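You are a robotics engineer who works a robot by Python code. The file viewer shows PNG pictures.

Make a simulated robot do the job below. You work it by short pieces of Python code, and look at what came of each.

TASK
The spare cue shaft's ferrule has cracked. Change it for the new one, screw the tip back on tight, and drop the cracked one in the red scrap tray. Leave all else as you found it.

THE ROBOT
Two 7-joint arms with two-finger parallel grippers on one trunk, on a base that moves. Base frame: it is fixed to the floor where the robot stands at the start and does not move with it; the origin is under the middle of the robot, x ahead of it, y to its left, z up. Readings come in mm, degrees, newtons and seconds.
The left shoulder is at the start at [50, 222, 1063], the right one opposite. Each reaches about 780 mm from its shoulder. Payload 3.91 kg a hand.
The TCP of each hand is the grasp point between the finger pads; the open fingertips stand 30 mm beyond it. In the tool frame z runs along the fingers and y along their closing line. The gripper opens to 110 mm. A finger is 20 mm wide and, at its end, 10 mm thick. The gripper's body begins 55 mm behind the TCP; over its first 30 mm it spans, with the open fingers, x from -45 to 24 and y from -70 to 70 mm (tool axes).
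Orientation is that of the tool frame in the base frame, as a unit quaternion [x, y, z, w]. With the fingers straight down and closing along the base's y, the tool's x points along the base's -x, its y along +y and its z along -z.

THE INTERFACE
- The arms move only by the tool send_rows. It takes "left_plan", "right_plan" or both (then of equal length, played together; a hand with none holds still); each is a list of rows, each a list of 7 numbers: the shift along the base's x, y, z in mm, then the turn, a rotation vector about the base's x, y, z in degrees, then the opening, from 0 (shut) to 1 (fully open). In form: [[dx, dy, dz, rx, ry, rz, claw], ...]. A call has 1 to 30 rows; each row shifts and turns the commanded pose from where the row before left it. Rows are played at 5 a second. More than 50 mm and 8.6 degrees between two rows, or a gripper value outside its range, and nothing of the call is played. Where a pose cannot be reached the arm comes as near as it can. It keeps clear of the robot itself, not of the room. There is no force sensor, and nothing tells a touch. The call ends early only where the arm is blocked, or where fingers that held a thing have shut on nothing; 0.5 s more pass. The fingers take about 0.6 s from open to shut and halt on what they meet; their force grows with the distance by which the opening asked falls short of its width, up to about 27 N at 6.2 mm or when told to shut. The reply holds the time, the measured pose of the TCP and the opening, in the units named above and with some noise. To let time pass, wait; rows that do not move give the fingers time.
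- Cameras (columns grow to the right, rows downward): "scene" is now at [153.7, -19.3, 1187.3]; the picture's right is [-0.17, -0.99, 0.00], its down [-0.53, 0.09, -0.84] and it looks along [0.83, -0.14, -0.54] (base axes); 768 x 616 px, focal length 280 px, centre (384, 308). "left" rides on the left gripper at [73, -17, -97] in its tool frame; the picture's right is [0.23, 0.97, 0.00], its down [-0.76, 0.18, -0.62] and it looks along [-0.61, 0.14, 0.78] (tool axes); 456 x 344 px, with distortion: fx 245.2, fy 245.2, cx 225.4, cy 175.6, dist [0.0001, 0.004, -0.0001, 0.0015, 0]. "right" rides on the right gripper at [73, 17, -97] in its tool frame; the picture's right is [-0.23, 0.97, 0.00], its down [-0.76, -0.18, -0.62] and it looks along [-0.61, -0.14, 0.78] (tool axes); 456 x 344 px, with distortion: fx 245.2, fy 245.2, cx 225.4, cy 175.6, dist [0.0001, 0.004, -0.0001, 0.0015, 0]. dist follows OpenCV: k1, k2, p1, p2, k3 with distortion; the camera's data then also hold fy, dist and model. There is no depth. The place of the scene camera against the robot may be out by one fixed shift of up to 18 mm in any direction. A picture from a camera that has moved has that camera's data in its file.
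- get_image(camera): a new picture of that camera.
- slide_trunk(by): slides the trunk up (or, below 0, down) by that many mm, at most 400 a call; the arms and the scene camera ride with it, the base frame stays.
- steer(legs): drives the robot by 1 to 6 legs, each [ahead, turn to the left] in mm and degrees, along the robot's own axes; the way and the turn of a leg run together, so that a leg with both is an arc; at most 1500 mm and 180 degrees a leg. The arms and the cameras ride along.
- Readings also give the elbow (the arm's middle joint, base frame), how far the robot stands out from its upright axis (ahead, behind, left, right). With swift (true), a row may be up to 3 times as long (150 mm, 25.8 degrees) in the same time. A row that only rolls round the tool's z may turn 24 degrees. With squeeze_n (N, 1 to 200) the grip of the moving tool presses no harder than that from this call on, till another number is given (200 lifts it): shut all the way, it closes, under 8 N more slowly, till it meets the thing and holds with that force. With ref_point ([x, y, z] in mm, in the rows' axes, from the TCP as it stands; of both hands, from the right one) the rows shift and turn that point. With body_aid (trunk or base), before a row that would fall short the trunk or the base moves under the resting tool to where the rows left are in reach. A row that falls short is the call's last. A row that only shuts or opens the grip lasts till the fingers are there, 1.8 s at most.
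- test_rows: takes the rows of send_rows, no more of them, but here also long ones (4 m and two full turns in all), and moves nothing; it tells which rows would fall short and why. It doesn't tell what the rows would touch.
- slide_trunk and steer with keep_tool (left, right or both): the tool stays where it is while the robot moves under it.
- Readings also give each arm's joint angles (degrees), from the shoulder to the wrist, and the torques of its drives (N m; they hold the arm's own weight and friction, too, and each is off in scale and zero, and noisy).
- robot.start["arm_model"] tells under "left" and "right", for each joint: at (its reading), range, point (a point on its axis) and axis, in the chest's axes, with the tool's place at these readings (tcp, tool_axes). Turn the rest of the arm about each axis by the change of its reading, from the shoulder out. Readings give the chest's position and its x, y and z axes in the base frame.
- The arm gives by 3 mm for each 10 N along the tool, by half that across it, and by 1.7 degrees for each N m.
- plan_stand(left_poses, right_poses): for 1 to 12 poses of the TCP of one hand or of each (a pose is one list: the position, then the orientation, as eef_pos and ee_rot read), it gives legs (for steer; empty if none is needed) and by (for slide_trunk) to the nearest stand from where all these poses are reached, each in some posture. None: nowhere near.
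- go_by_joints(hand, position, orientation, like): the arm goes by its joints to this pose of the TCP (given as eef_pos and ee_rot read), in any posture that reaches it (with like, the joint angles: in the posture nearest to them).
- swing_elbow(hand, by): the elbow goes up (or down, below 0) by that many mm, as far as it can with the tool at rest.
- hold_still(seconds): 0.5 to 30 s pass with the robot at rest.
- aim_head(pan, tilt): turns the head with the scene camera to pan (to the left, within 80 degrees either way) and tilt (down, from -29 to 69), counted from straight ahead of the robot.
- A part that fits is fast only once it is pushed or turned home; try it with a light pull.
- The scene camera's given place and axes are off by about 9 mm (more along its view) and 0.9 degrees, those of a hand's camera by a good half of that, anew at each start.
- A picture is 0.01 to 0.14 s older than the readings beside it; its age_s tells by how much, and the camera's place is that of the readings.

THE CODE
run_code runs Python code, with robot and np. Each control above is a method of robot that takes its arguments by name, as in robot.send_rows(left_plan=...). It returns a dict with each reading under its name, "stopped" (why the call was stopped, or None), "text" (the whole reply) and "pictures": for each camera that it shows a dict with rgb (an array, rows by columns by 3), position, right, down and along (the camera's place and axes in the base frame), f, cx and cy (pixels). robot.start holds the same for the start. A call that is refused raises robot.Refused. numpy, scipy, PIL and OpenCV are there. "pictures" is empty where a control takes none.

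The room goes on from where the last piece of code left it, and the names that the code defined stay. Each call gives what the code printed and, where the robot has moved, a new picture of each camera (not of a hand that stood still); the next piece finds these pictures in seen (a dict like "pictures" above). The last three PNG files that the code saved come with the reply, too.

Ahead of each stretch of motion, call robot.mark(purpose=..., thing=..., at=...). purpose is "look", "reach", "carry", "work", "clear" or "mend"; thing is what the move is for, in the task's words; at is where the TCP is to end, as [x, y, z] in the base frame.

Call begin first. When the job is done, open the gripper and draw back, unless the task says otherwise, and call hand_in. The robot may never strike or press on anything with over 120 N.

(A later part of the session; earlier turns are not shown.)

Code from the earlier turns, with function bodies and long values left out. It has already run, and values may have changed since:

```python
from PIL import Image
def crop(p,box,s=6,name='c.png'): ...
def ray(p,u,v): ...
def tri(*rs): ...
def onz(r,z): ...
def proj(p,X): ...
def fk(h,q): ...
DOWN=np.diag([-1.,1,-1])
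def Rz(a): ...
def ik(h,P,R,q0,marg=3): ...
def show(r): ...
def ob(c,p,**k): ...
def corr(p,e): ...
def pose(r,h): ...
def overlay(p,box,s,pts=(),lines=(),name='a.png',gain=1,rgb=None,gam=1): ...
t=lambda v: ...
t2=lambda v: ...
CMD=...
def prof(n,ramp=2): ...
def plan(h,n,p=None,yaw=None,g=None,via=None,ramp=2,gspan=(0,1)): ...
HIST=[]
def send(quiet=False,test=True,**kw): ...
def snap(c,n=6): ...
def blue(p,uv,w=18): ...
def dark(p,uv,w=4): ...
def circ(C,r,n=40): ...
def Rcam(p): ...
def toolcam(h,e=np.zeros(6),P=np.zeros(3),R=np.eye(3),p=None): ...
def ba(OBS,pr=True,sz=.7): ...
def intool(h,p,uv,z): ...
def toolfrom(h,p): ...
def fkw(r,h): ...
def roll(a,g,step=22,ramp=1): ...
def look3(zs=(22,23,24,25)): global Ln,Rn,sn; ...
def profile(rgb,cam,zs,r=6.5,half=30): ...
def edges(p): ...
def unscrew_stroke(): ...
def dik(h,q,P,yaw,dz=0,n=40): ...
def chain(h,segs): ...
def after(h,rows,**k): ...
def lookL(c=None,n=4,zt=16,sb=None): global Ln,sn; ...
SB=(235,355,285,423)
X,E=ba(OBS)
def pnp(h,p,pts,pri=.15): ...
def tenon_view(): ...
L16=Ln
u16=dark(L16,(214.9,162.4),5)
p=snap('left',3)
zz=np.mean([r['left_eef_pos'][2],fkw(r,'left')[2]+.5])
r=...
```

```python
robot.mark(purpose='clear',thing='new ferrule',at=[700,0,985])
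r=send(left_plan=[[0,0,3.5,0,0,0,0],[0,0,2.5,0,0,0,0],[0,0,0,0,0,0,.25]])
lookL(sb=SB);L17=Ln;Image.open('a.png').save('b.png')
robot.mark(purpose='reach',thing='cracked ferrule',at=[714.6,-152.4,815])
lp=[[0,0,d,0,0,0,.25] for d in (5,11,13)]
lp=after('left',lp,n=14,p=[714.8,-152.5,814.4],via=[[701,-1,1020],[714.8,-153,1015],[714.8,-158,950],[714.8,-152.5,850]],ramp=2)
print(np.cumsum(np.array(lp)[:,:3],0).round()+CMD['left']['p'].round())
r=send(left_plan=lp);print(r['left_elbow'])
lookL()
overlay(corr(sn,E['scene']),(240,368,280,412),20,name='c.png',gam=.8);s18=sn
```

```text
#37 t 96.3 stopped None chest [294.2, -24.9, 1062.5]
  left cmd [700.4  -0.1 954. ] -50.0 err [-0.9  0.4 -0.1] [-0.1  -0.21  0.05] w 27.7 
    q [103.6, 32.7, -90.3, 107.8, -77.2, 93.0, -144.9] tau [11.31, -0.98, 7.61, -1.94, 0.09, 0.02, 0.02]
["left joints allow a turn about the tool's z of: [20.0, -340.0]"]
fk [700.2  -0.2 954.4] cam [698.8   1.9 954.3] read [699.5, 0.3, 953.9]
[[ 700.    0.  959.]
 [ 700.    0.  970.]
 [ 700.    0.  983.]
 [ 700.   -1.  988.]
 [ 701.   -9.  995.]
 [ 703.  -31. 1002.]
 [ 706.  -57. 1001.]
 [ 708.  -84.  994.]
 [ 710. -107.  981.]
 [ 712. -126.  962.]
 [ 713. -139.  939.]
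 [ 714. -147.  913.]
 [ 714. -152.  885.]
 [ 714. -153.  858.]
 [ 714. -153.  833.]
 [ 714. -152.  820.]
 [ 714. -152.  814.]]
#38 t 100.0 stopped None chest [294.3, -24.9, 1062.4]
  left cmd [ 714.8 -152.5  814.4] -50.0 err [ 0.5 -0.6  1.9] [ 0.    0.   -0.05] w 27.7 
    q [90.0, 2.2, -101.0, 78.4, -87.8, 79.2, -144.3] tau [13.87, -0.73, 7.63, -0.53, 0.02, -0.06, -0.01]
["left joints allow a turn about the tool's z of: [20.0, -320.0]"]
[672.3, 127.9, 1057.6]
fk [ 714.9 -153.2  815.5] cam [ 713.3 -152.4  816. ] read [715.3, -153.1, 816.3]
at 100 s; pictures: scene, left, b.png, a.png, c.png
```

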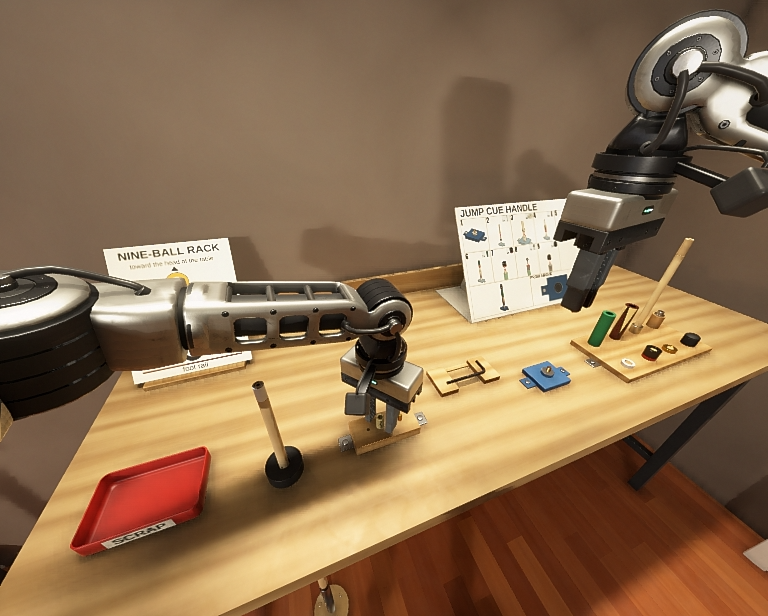

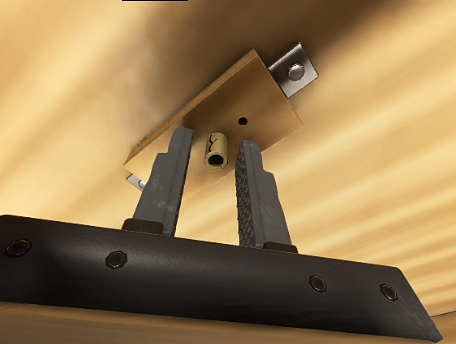

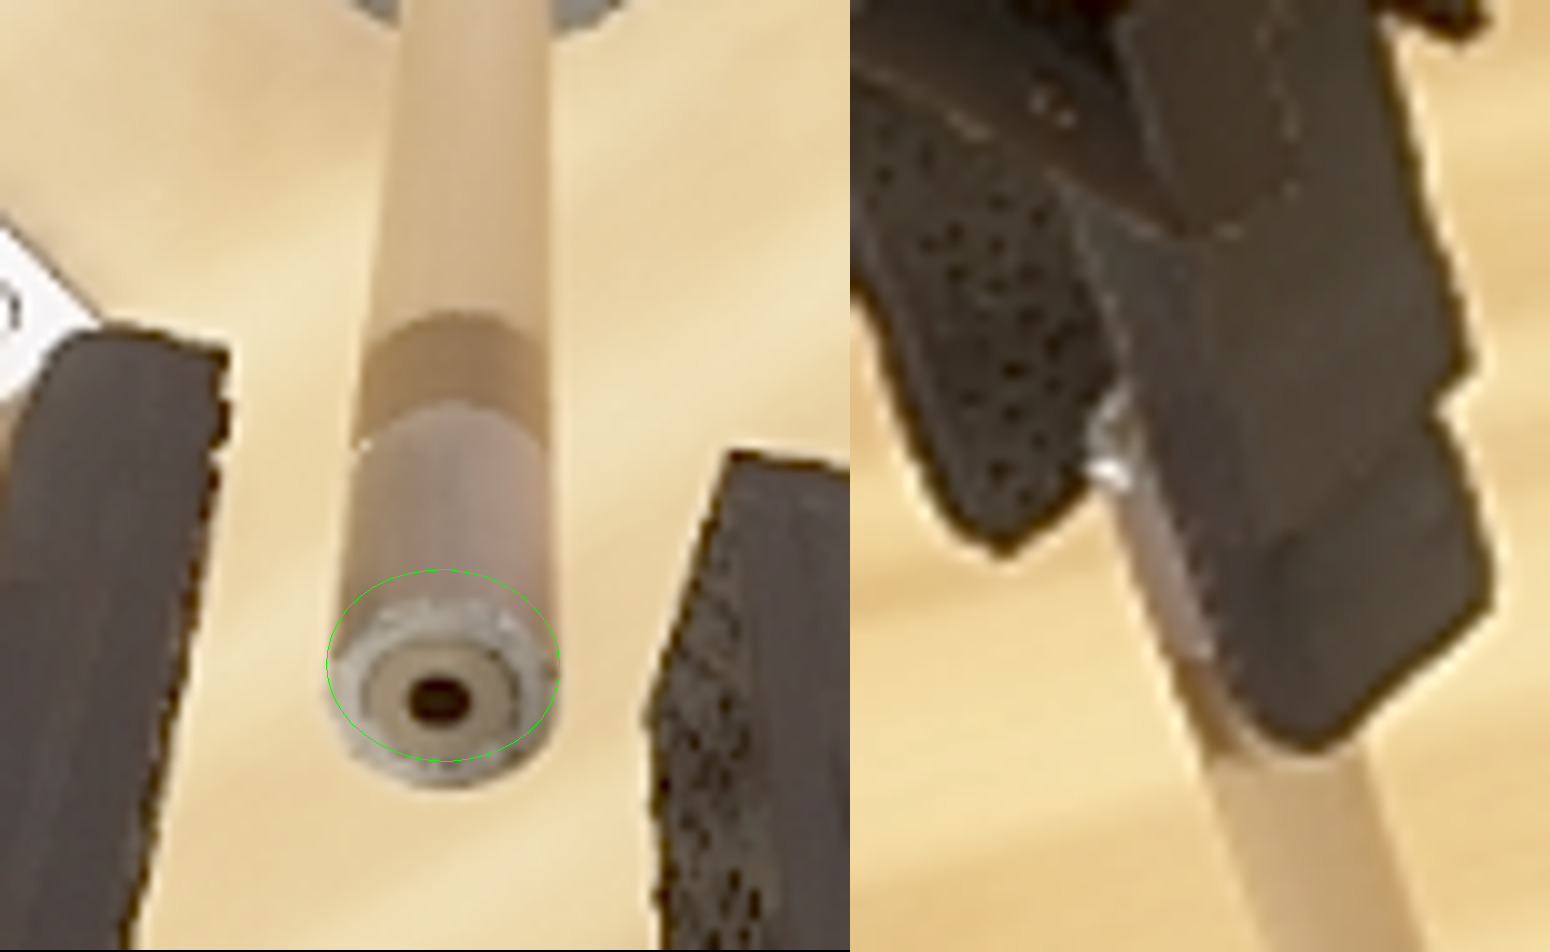

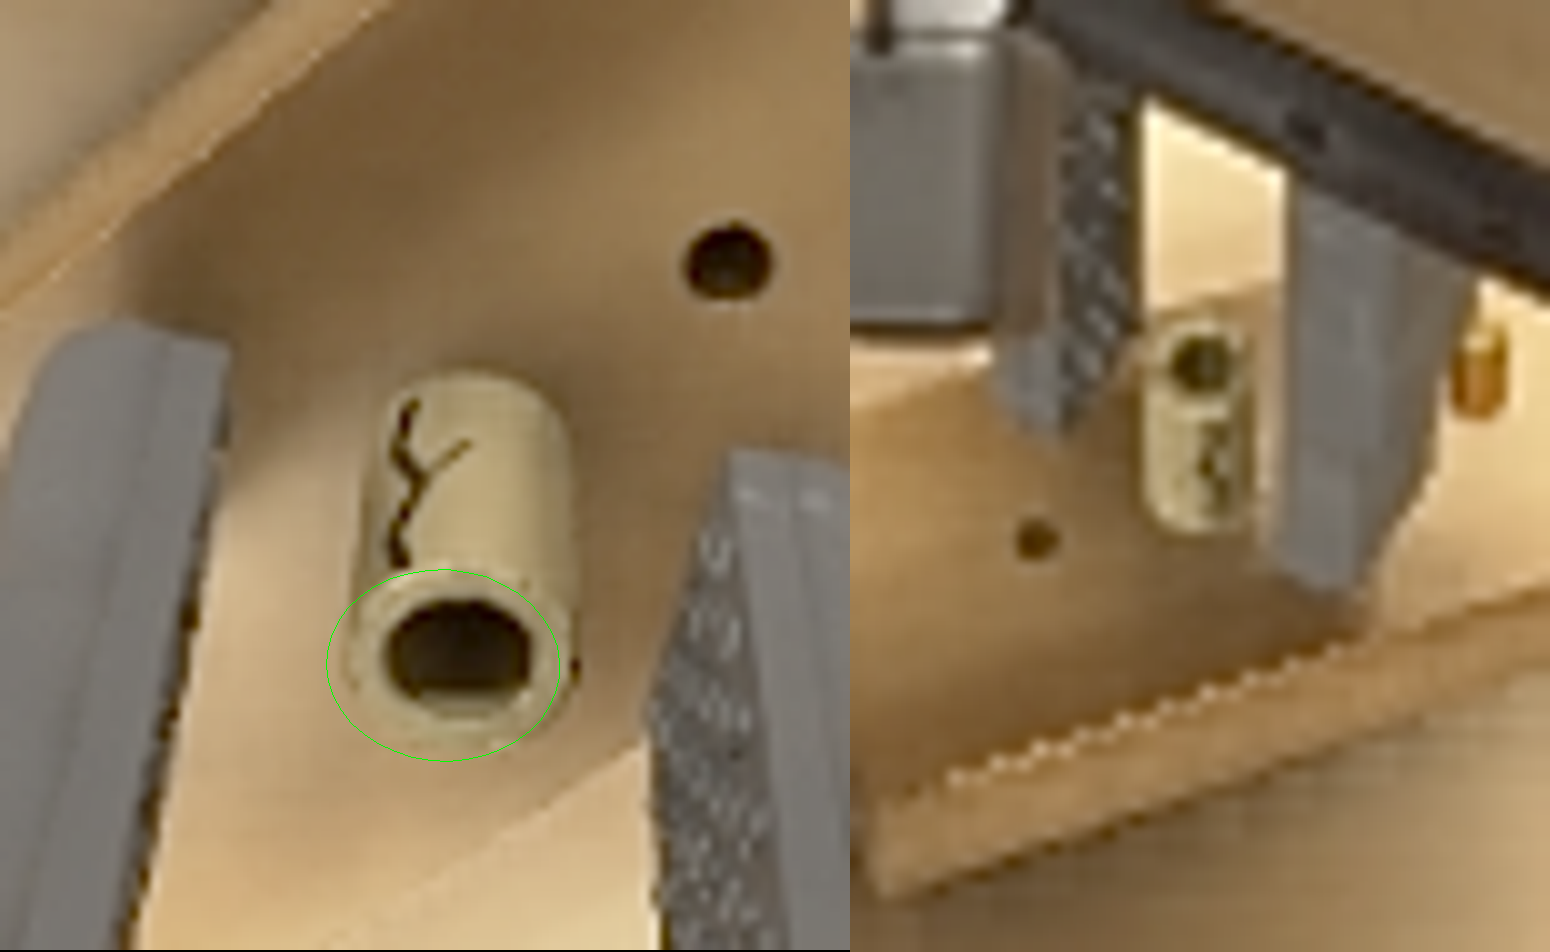

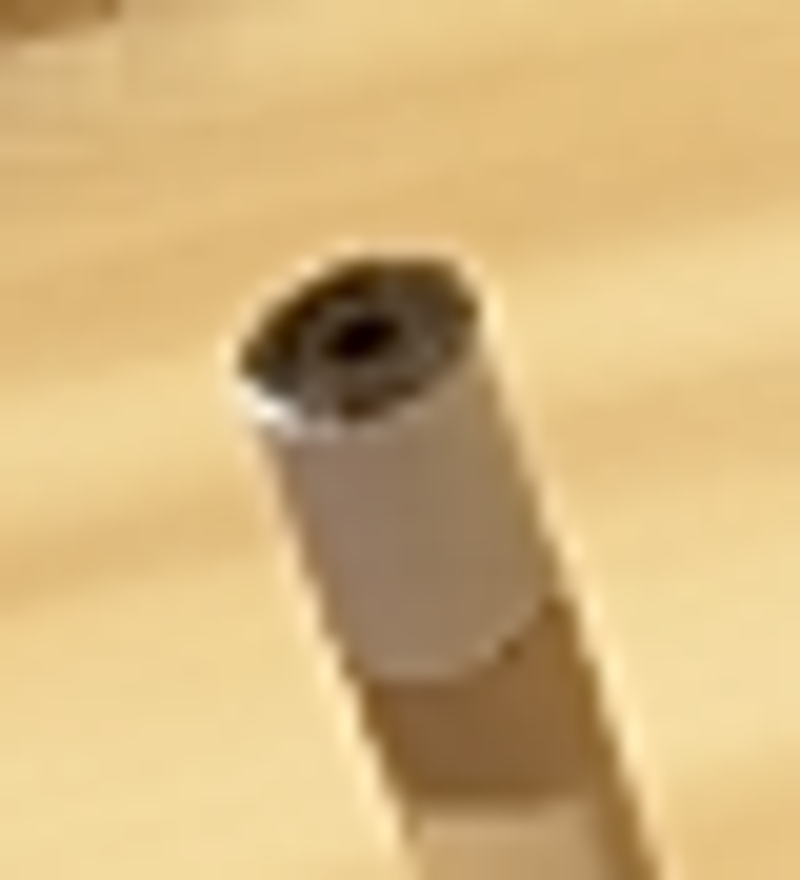

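```python
print(proj(toolcam('left',E['left'],np.array([685,215,1040.]),Rz(-38)@DOWN),X['top']))
r=send(left_plan=[[.2,.8,-.3,0,0,0,.17],[0,0,0,0,0,0,0]])
assert 10<r['left_width']<14
robot.mark(purpose='carry',thing='cracked ferrule (left hand, to wait above the scrap tray) and tip (right hand, back to the shaft)',at=[700,-0.4,992])
lp=plan('left',20,[685,215,1040],-38,via=[[715,-156,930],[715,-160,1050],[705,-60,1055],[690,120,1040]],ramp=2)+[[0,0,0,0,0,0,0]]*6
rp=[[0,0,0,0,0,0,0]]*10+plan('right',16,[699.9,-0.4,992],40,via=[[680,-150,1045],[699.9,-0.4,1045]],ramp=2)
print(np.c_[np.cumsum(np.array(lp)[:,:3],0).round()+CMD['left']['p'].round(),np.cumsum(np.array(rp)[:,:3],0).round()+CMD['right']['p'].round()])
t_=robot.test_rows(left_plan=lp,right_plan=rp)['text'];print(t_)
assert t_.startswith('every')
r=send(left_plan=lp,right_plan=rp)
```

```text
[ 46.36834827 198.07886194]
#39 t 101.0 stopped None chest [294.2, -24.9, 1062.4]
  left cmd [ 715.  -151.7  814.1] -50.0 err [-1.  -0.9  1.7] [ 0.    0.   -0.05] w 11.7 
    q [90.1, 2.4, -101.0, 78.8, -87.8, 79.1, -144.1] tau [13.13, 0.49, 7.68, -0.75, 0.05, 0.01, 0.01]
["left joints allow a turn about the tool's z of: [20.0, -320.0]"]
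[[ 715. -152.  825.  640. -380. 1040.]
 [ 715. -153.  846.  640. -380. 1040.]
 [ 715. -153.  877.  640. -380. 1040.]
 [ 715. -151.  907.  640. -380. 1040.]
 [ 714. -147.  934.  640. -380. 1040.]
 [ 713. -139.  959.  640. -380. 1040.]
 [ 712. -128.  980.  640. -380. 1040.]
 [ 711. -114.  998.  640. -380. 1040.]
 [ 709.  -95. 1012.  640. -380. 1040.]
 [ 707.  -73. 1023.  640. -380. 1040.]
 [ 705.  -47. 1032.  643. -364. 1040.]
 [ 702.  -18. 1038.  648. -332. 1041.]
 [ 700.   14. 1041.  656. -287. 1042.]
 [ 697.   48. 1043.  663. -244. 1042.]
 [ 694.   84. 1043.  669. -204. 1042.]
 [ 691.  119. 1042.  675. -167. 1041.]
 [ 689.  154. 1041.  680. -134. 1040.]
 [ 687.  186. 1040.  685. -104. 1038.]
 [ 685.  206. 1040.  689.  -77. 1035.]
 [ 685.  215. 1040.  692.  -54. 1031.]
 [ 685.  215. 1040.  695.  -35. 1026.]
 [ 685.  215. 1040.  697.  -20. 1019.]
 [ 685.  215. 1040.  699.   -9. 1012.]
 [ 685.  215. 1040.  700.   -3. 1003.]
 [ 685.  215. 1040.  700.   -1.  996.]
 [ 685.  215. 1040.  700.    0.  992.]]
every row is in reach
#40 t 106.5 stopped None chest [294.3, -24.8, 1062.5]
  left cmd [ 685.  215. 1040.] -38.0 err [-1.1 -1.4 -0.4] [ 0.11  0.32 -0.28] w 11.7 
    q [113.5, 69.1, -82.8, 115.1, -68.6, 112.4, -157.7] tau [7.79, -3.0, 6.48, -2.17, 0.15, 0.01, 0.03]
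  right cmd [699.9  -0.4 992. ] 40.0 err [ 0.1  0.6 -1.6] [-0.15  0.07 -0.01] w 11.6 
    q [107.2, -3.1, -87.8, 77.0, -73.5, 95.1, -148.6] tau [12.07, 1.81, 5.75, -1.28, -0.13, 0.0, -0.06]
["left joints allow a turn about the tool's z of: [10.0, -330.0]", "right joints allow a turn about the tool's z of: [350.0, -20.0]"]
at 107 s; pictures: scene, right, left
```

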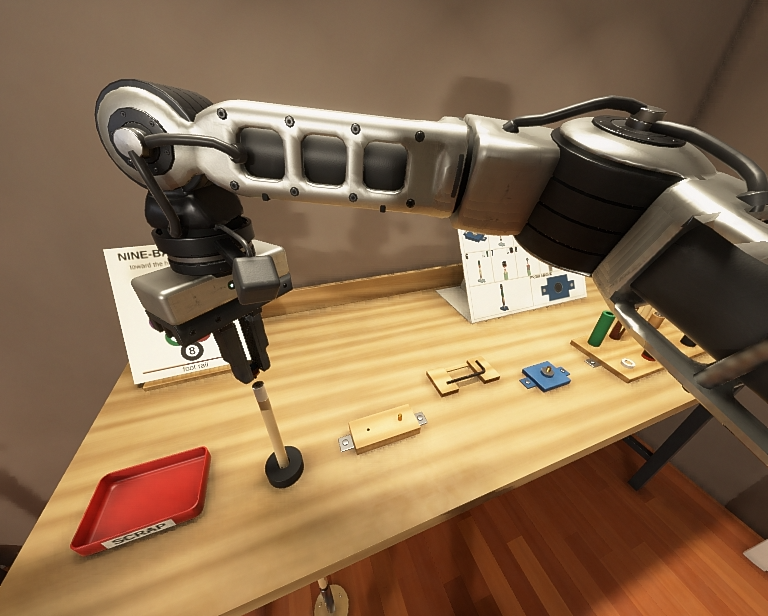

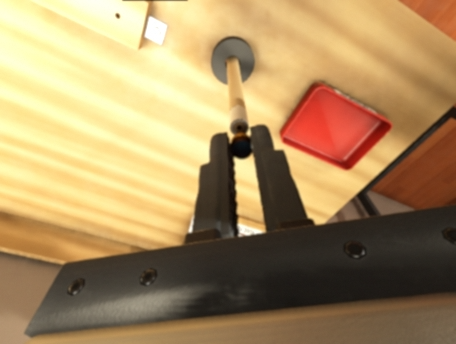

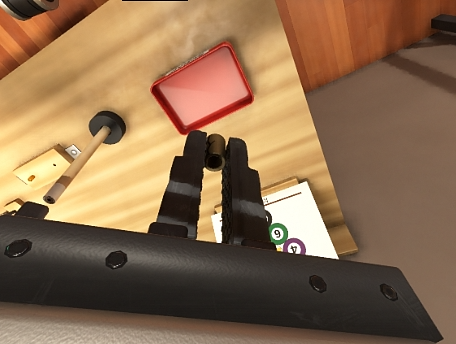

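```python
TX=np.array([0.3,0.2])
def look4(n=4,zt=None):
    global Rn,sn,Ln
    Rn=snap('right',n);sn=snap('scene',n);Ln=snap('left',n);r=HIST[-1]
    tc=toolcam('right',E['right'],p=Rn)
    Ps=np.array([fkw(r,'right'),toolfrom('right',Rn)[0],r['right_eef_pos']]);Pm=Ps.mean(0);print('P',Ps.round(1).tolist(),'mean',Pm.round(1))
    zt=Pm[2]-X['top'][2]
    a=overlay(tc,(215,95,270,170),11,lines=[circ([*TX,23.6],6.4),circ([*TX,zt],6.4),circ([*TX,zt+22],6.4)],pts=[[*TX,zt]],name=None,gam=.7)
    b=overlay(corr(sn,E['scene']),(240,362,278,417),15,name=None,gam=.7)
    c=overlay(corr(Ln,E['left']),(28,168,78,228),13,name=None,gam=.7)
    im=Image.new('RGB',(605+570+650,825));im.paste(a,(0,0));im.paste(b,(605,0));im.paste(c,(1175,0));im.save('a.png')
    HIST[-1]['pics']=(Rn,sn,Ln);return Pm
Pm=look4(8);R19,s19,L19=Rn,sn,Ln
u=dark(R19,(239.5,127.5),3);print(u,[intool('right',R19,u,z) for z in (49,50,51)])
tc=toolcam('right',E['right'],p=Rn)
im=Image.new('RGB',(1815,825))
for i,(k,z) in enumerate(((13,975.9),(15,981),(16,1010.5))):
    zt=z-X['top'][2];im.paste(overlay(tc,(215,95,270,170),11,lines=[circ([*TX,23.6],6.4),circ([*TX,zt],6.4),circ([*TX,zt+22],6.4)],pts=[[*TX,zt]],name=None,gam=.7,rgb=HIST[k]['pics'][0]['rgb']),(605*i,0))
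im.save('b.png')
```

```text
P [[700.0, 0.8, 991.4], [699.3, 0.6, 992.0], [700.0, 0.2, 990.4]] mean [699.8   0.5 991.3]
(np.float64(239.5508806262231), np.float64(127.9706457925636)) [array([ 0.2,  0. , 49. ]), array([-0.3, -0. , 50. ]), array([-0.8, -0.1, 51. ])]
at 107 s; pictures: a.png, b.png
```

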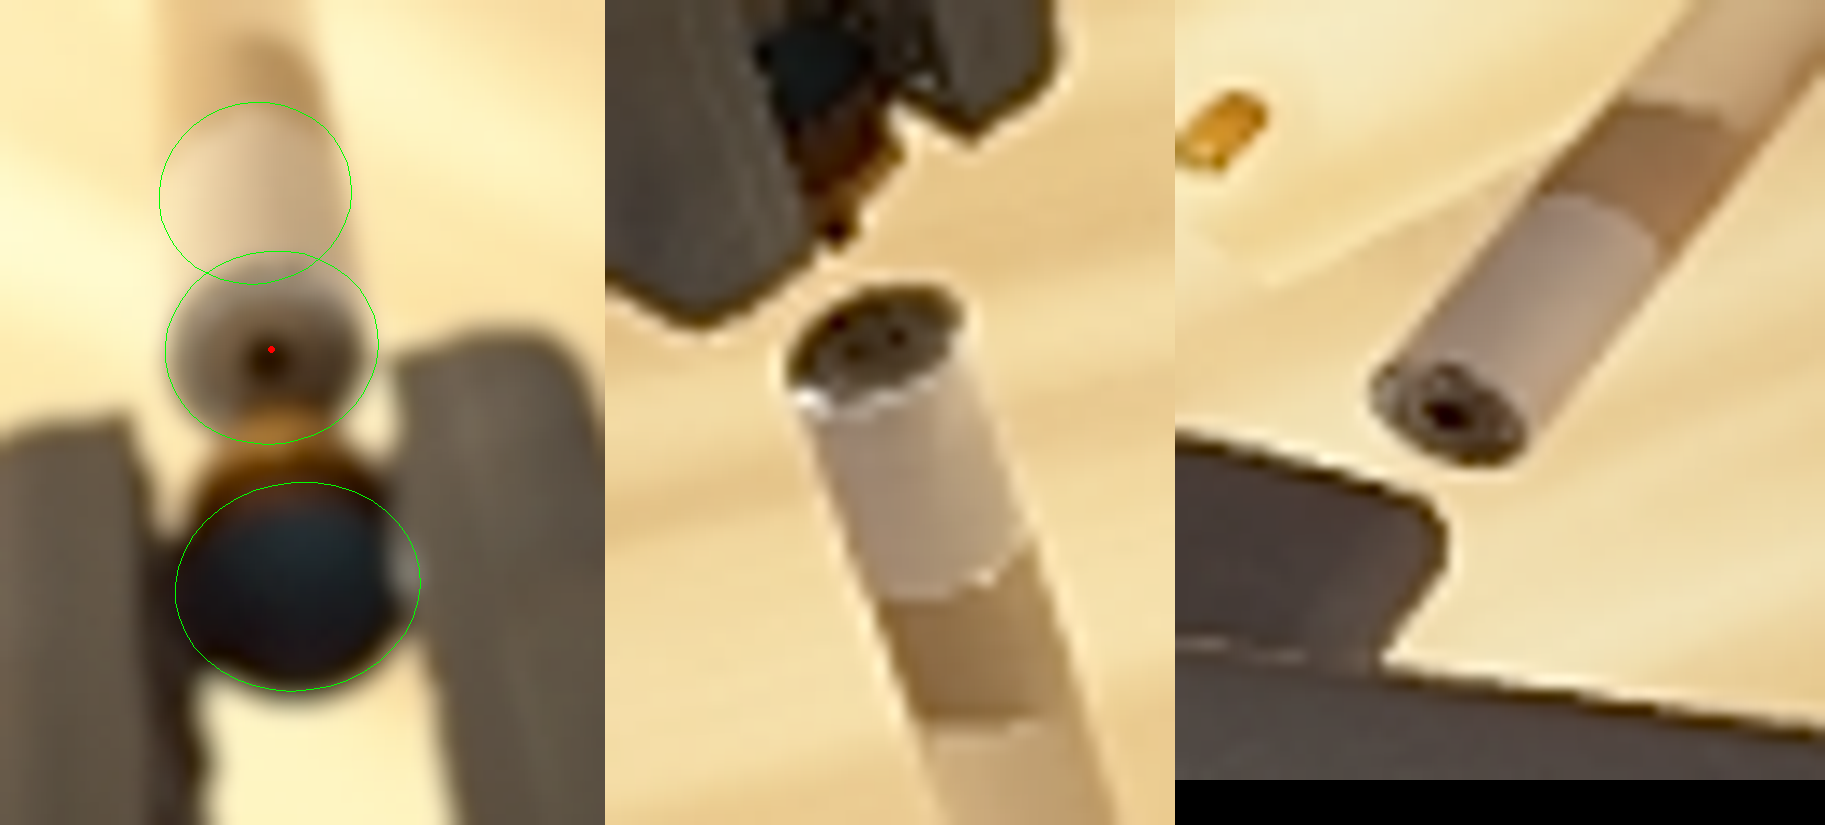

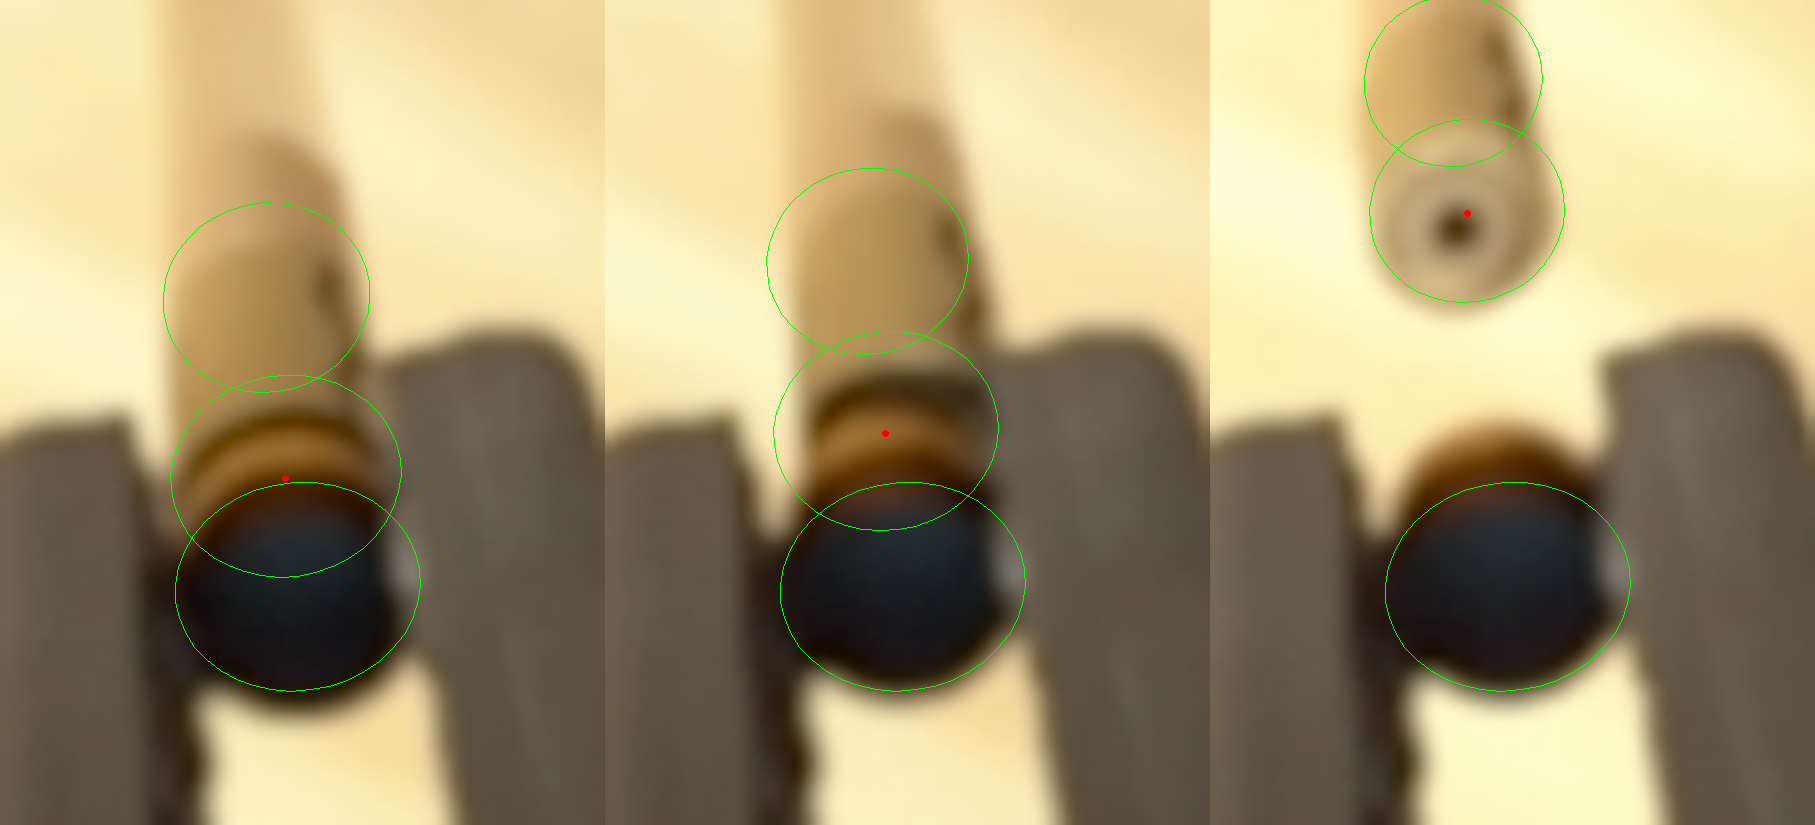

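```python
TX=np.array([-0.4,0.1])
robot.mark(purpose='carry',thing='tip',at=[700,-0.3,977.5])
r=send(right_plan=[[0,0.1,d,0,0,0,0] for d in (-3,-4.5,-2.5,-1.2)])
Pm=look4(8)
```

```text
#41 t 107.7 stopped None chest [294.2, -24.9, 1062.5]
  right cmd [699.9   0.  980.8] 40.0 err [-0.4  0.3 -1.7] [-0.15  0.07 -0.01] w 11.6 
    q [106.2, -2.9, -88.6, 77.9, -74.3, 94.0, -148.2] tau [12.04, 2.64, 5.45, -1.22, -0.17, 0.04, -0.1]
["right joints allow a turn about the tool's z of: [350.0, -20.0]"]
P [[699.9, 0.6, 980.4], [700.3, 0.8, 979.8], [699.5, 0.3, 979.1]] mean [699.9   0.6 979.8]
at 108 s; pictures: scene, right, a.png
```

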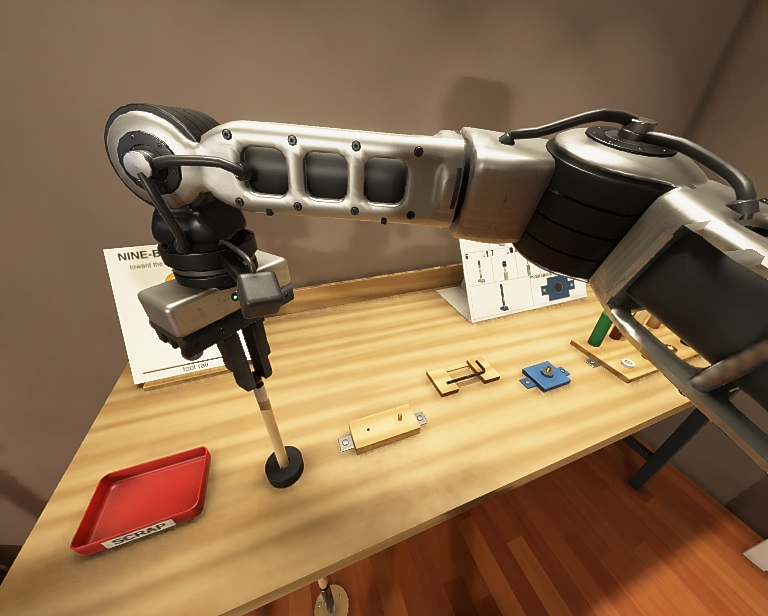

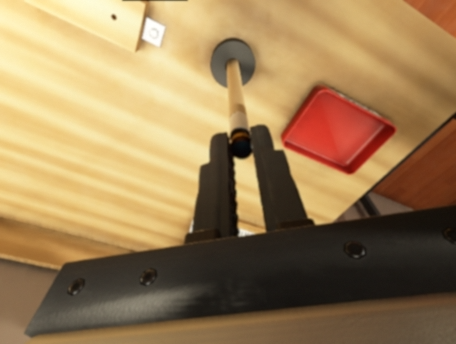

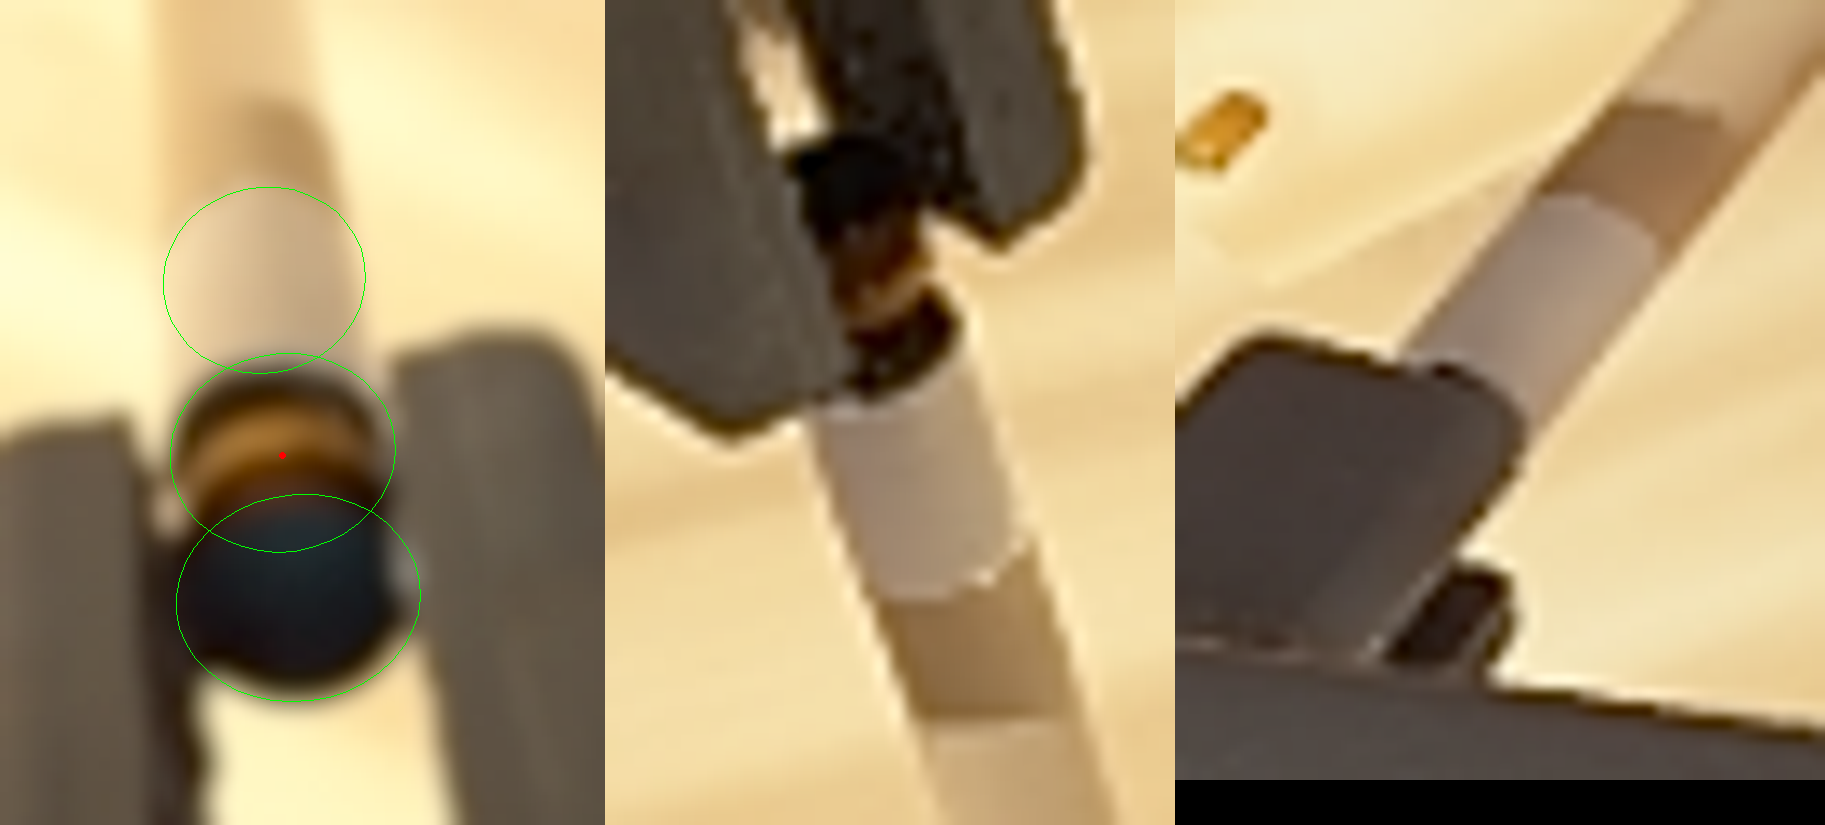

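```python
r=send(right_plan=[[0.2,-.3,-1.3,0,0,0,0],[0,-.1,-1.5,0,0,0,0],[0,0,-1.5,0,0,0,0]])
Pm=look4(8)
```

```text
#42 t 108.6 stopped None chest [294.3, -24.9, 1062.4]
  right cmd [700.1  -0.4 976.5] 40.0 err [ 0.4  0.7 -1.8] [-0.15  0.07 -0.01] w 11.6 
    q [105.8, -2.8, -88.9, 78.0, -74.6, 93.7, -148.2] tau [12.39, 2.63, 6.34, -1.38, -0.33, -0.05, -0.08]
["right joints allow a turn about the tool's z of: [350.0, -20.0]"]
P [[701.0, -0.2, 976.5], [701.8, 0.2, 976.8], [700.5, 0.3, 974.7]] mean [701.1   0.1 976. ]
at 109 s; pictures: scene, right, a.png
```

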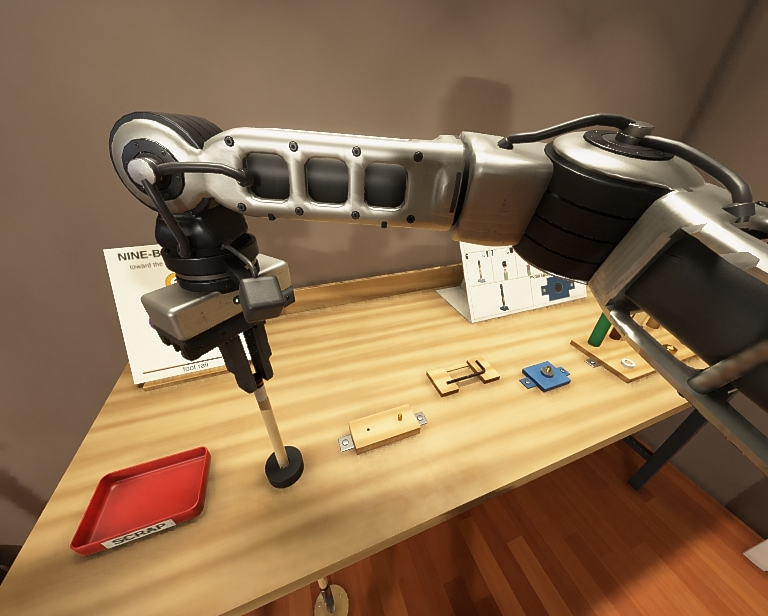

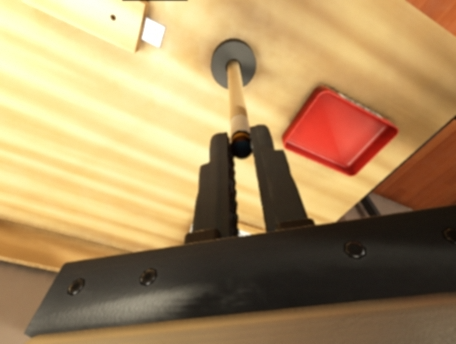

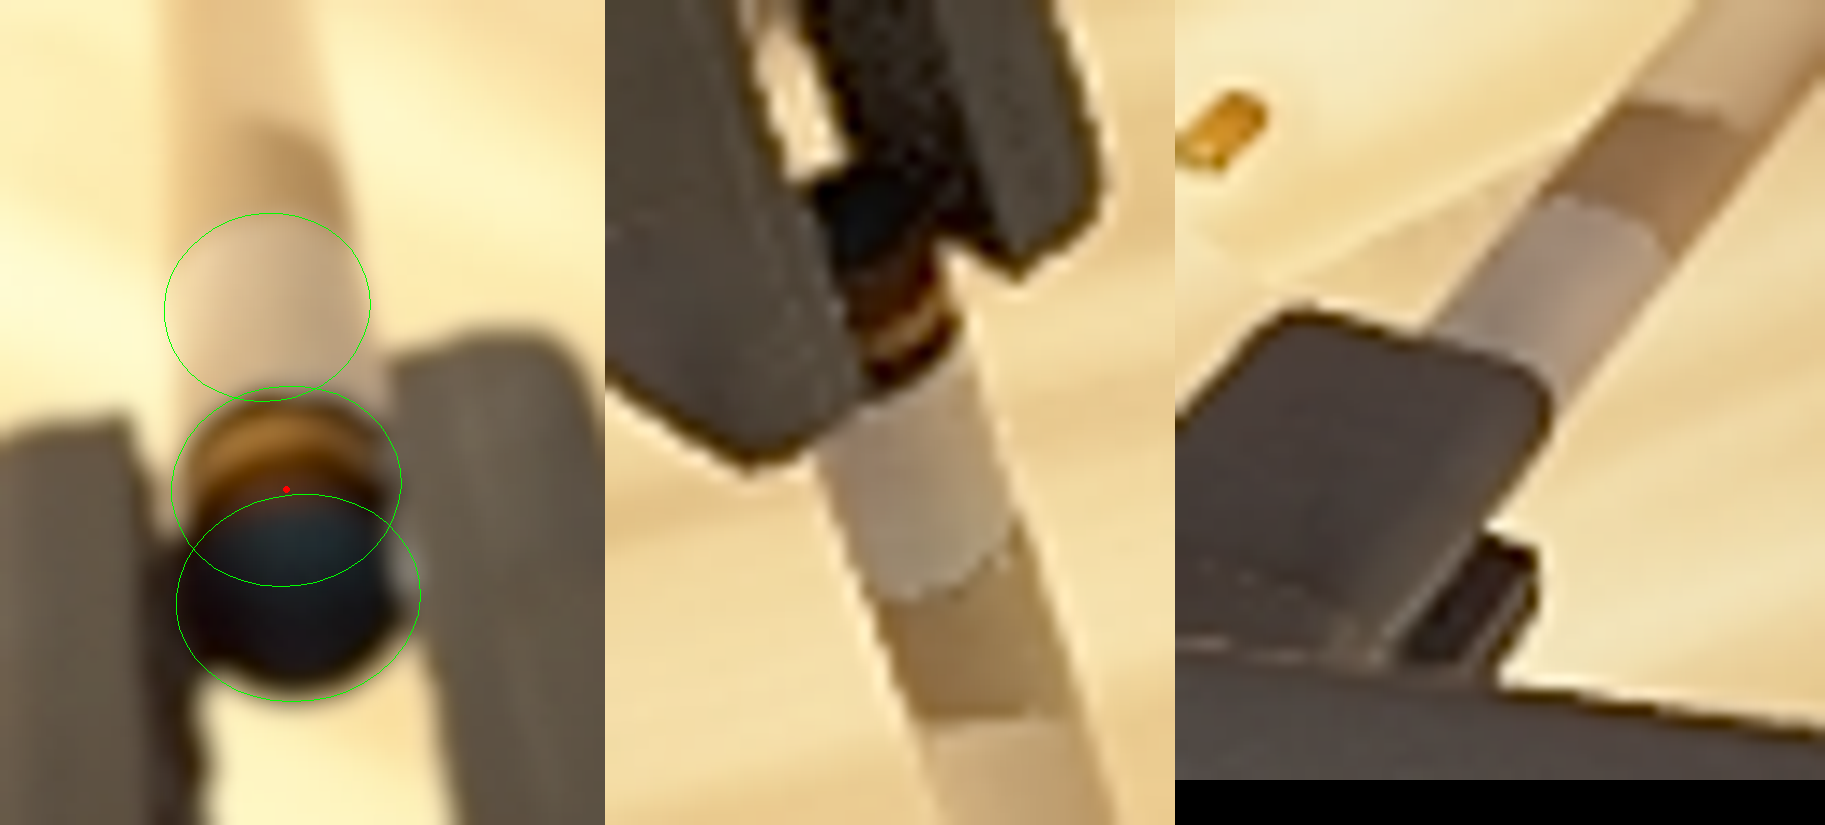

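```python
robot.mark(purpose='work',thing='tip (screw it on)',at=[700,-0.4,975])
r=send(right_plan=[[0,0,-1.5,0,0,0,0],[0,0,-.8,0,0,-7,0]]+roll(-313,0,21,1))
Pm=look4();Image.open('a.png').save('b.png')
r=send(right_plan=[[0,0,2,0,0,0,0]]*2)
Pm=look4()
```

```text
#43 t 112.8 stopped None chest [293.5, -24.3, 1062.0]
  right cmd [700.1  -0.4 974.2] -280.0 err [-0.8 -0.1  2.8] [ 0.07 -0.09 -0.14] w 11.6 
    q [136.3, -12.5, -126.8, 78.4, -29.8, 67.1, 151.7] tau [9.91, 5.02, 1.47, -4.17, -0.17, 0.17, -0.09]
["right joints allow a turn about the tool's z of: [30.0, -340.0]"]
P [[700.1, 0.3, 976.1], [701.7, -1.5, 975.8], [699.3, -0.5, 977.0]] mean [700.4  -0.6 976.3]
#44 t 113.4 stopped None chest [293.9, -24.4, 1061.8]
  right cmd [700.1  -0.4 978.2] -280.0 err [-0.6  0.4 -1.1] [ 0.    0.   -0.14] w 11.6 
    q [136.4, -12.6, -126.8, 78.2, -29.8, 67.3, 151.7] tau [12.87, 6.85, 4.18, -7.08, -0.11, 0.08, -0.15]
["right joints allow a turn about the tool's z of: [30.0, -340.0]"]
P [[700.9, 0.3, 976.7], [700.5, -0.7, 976.1], [699.5, 0.0, 977.1]] mean [700.3  -0.1 976.6]
at 113 s; pictures: scene, right, b.png, a.png
```

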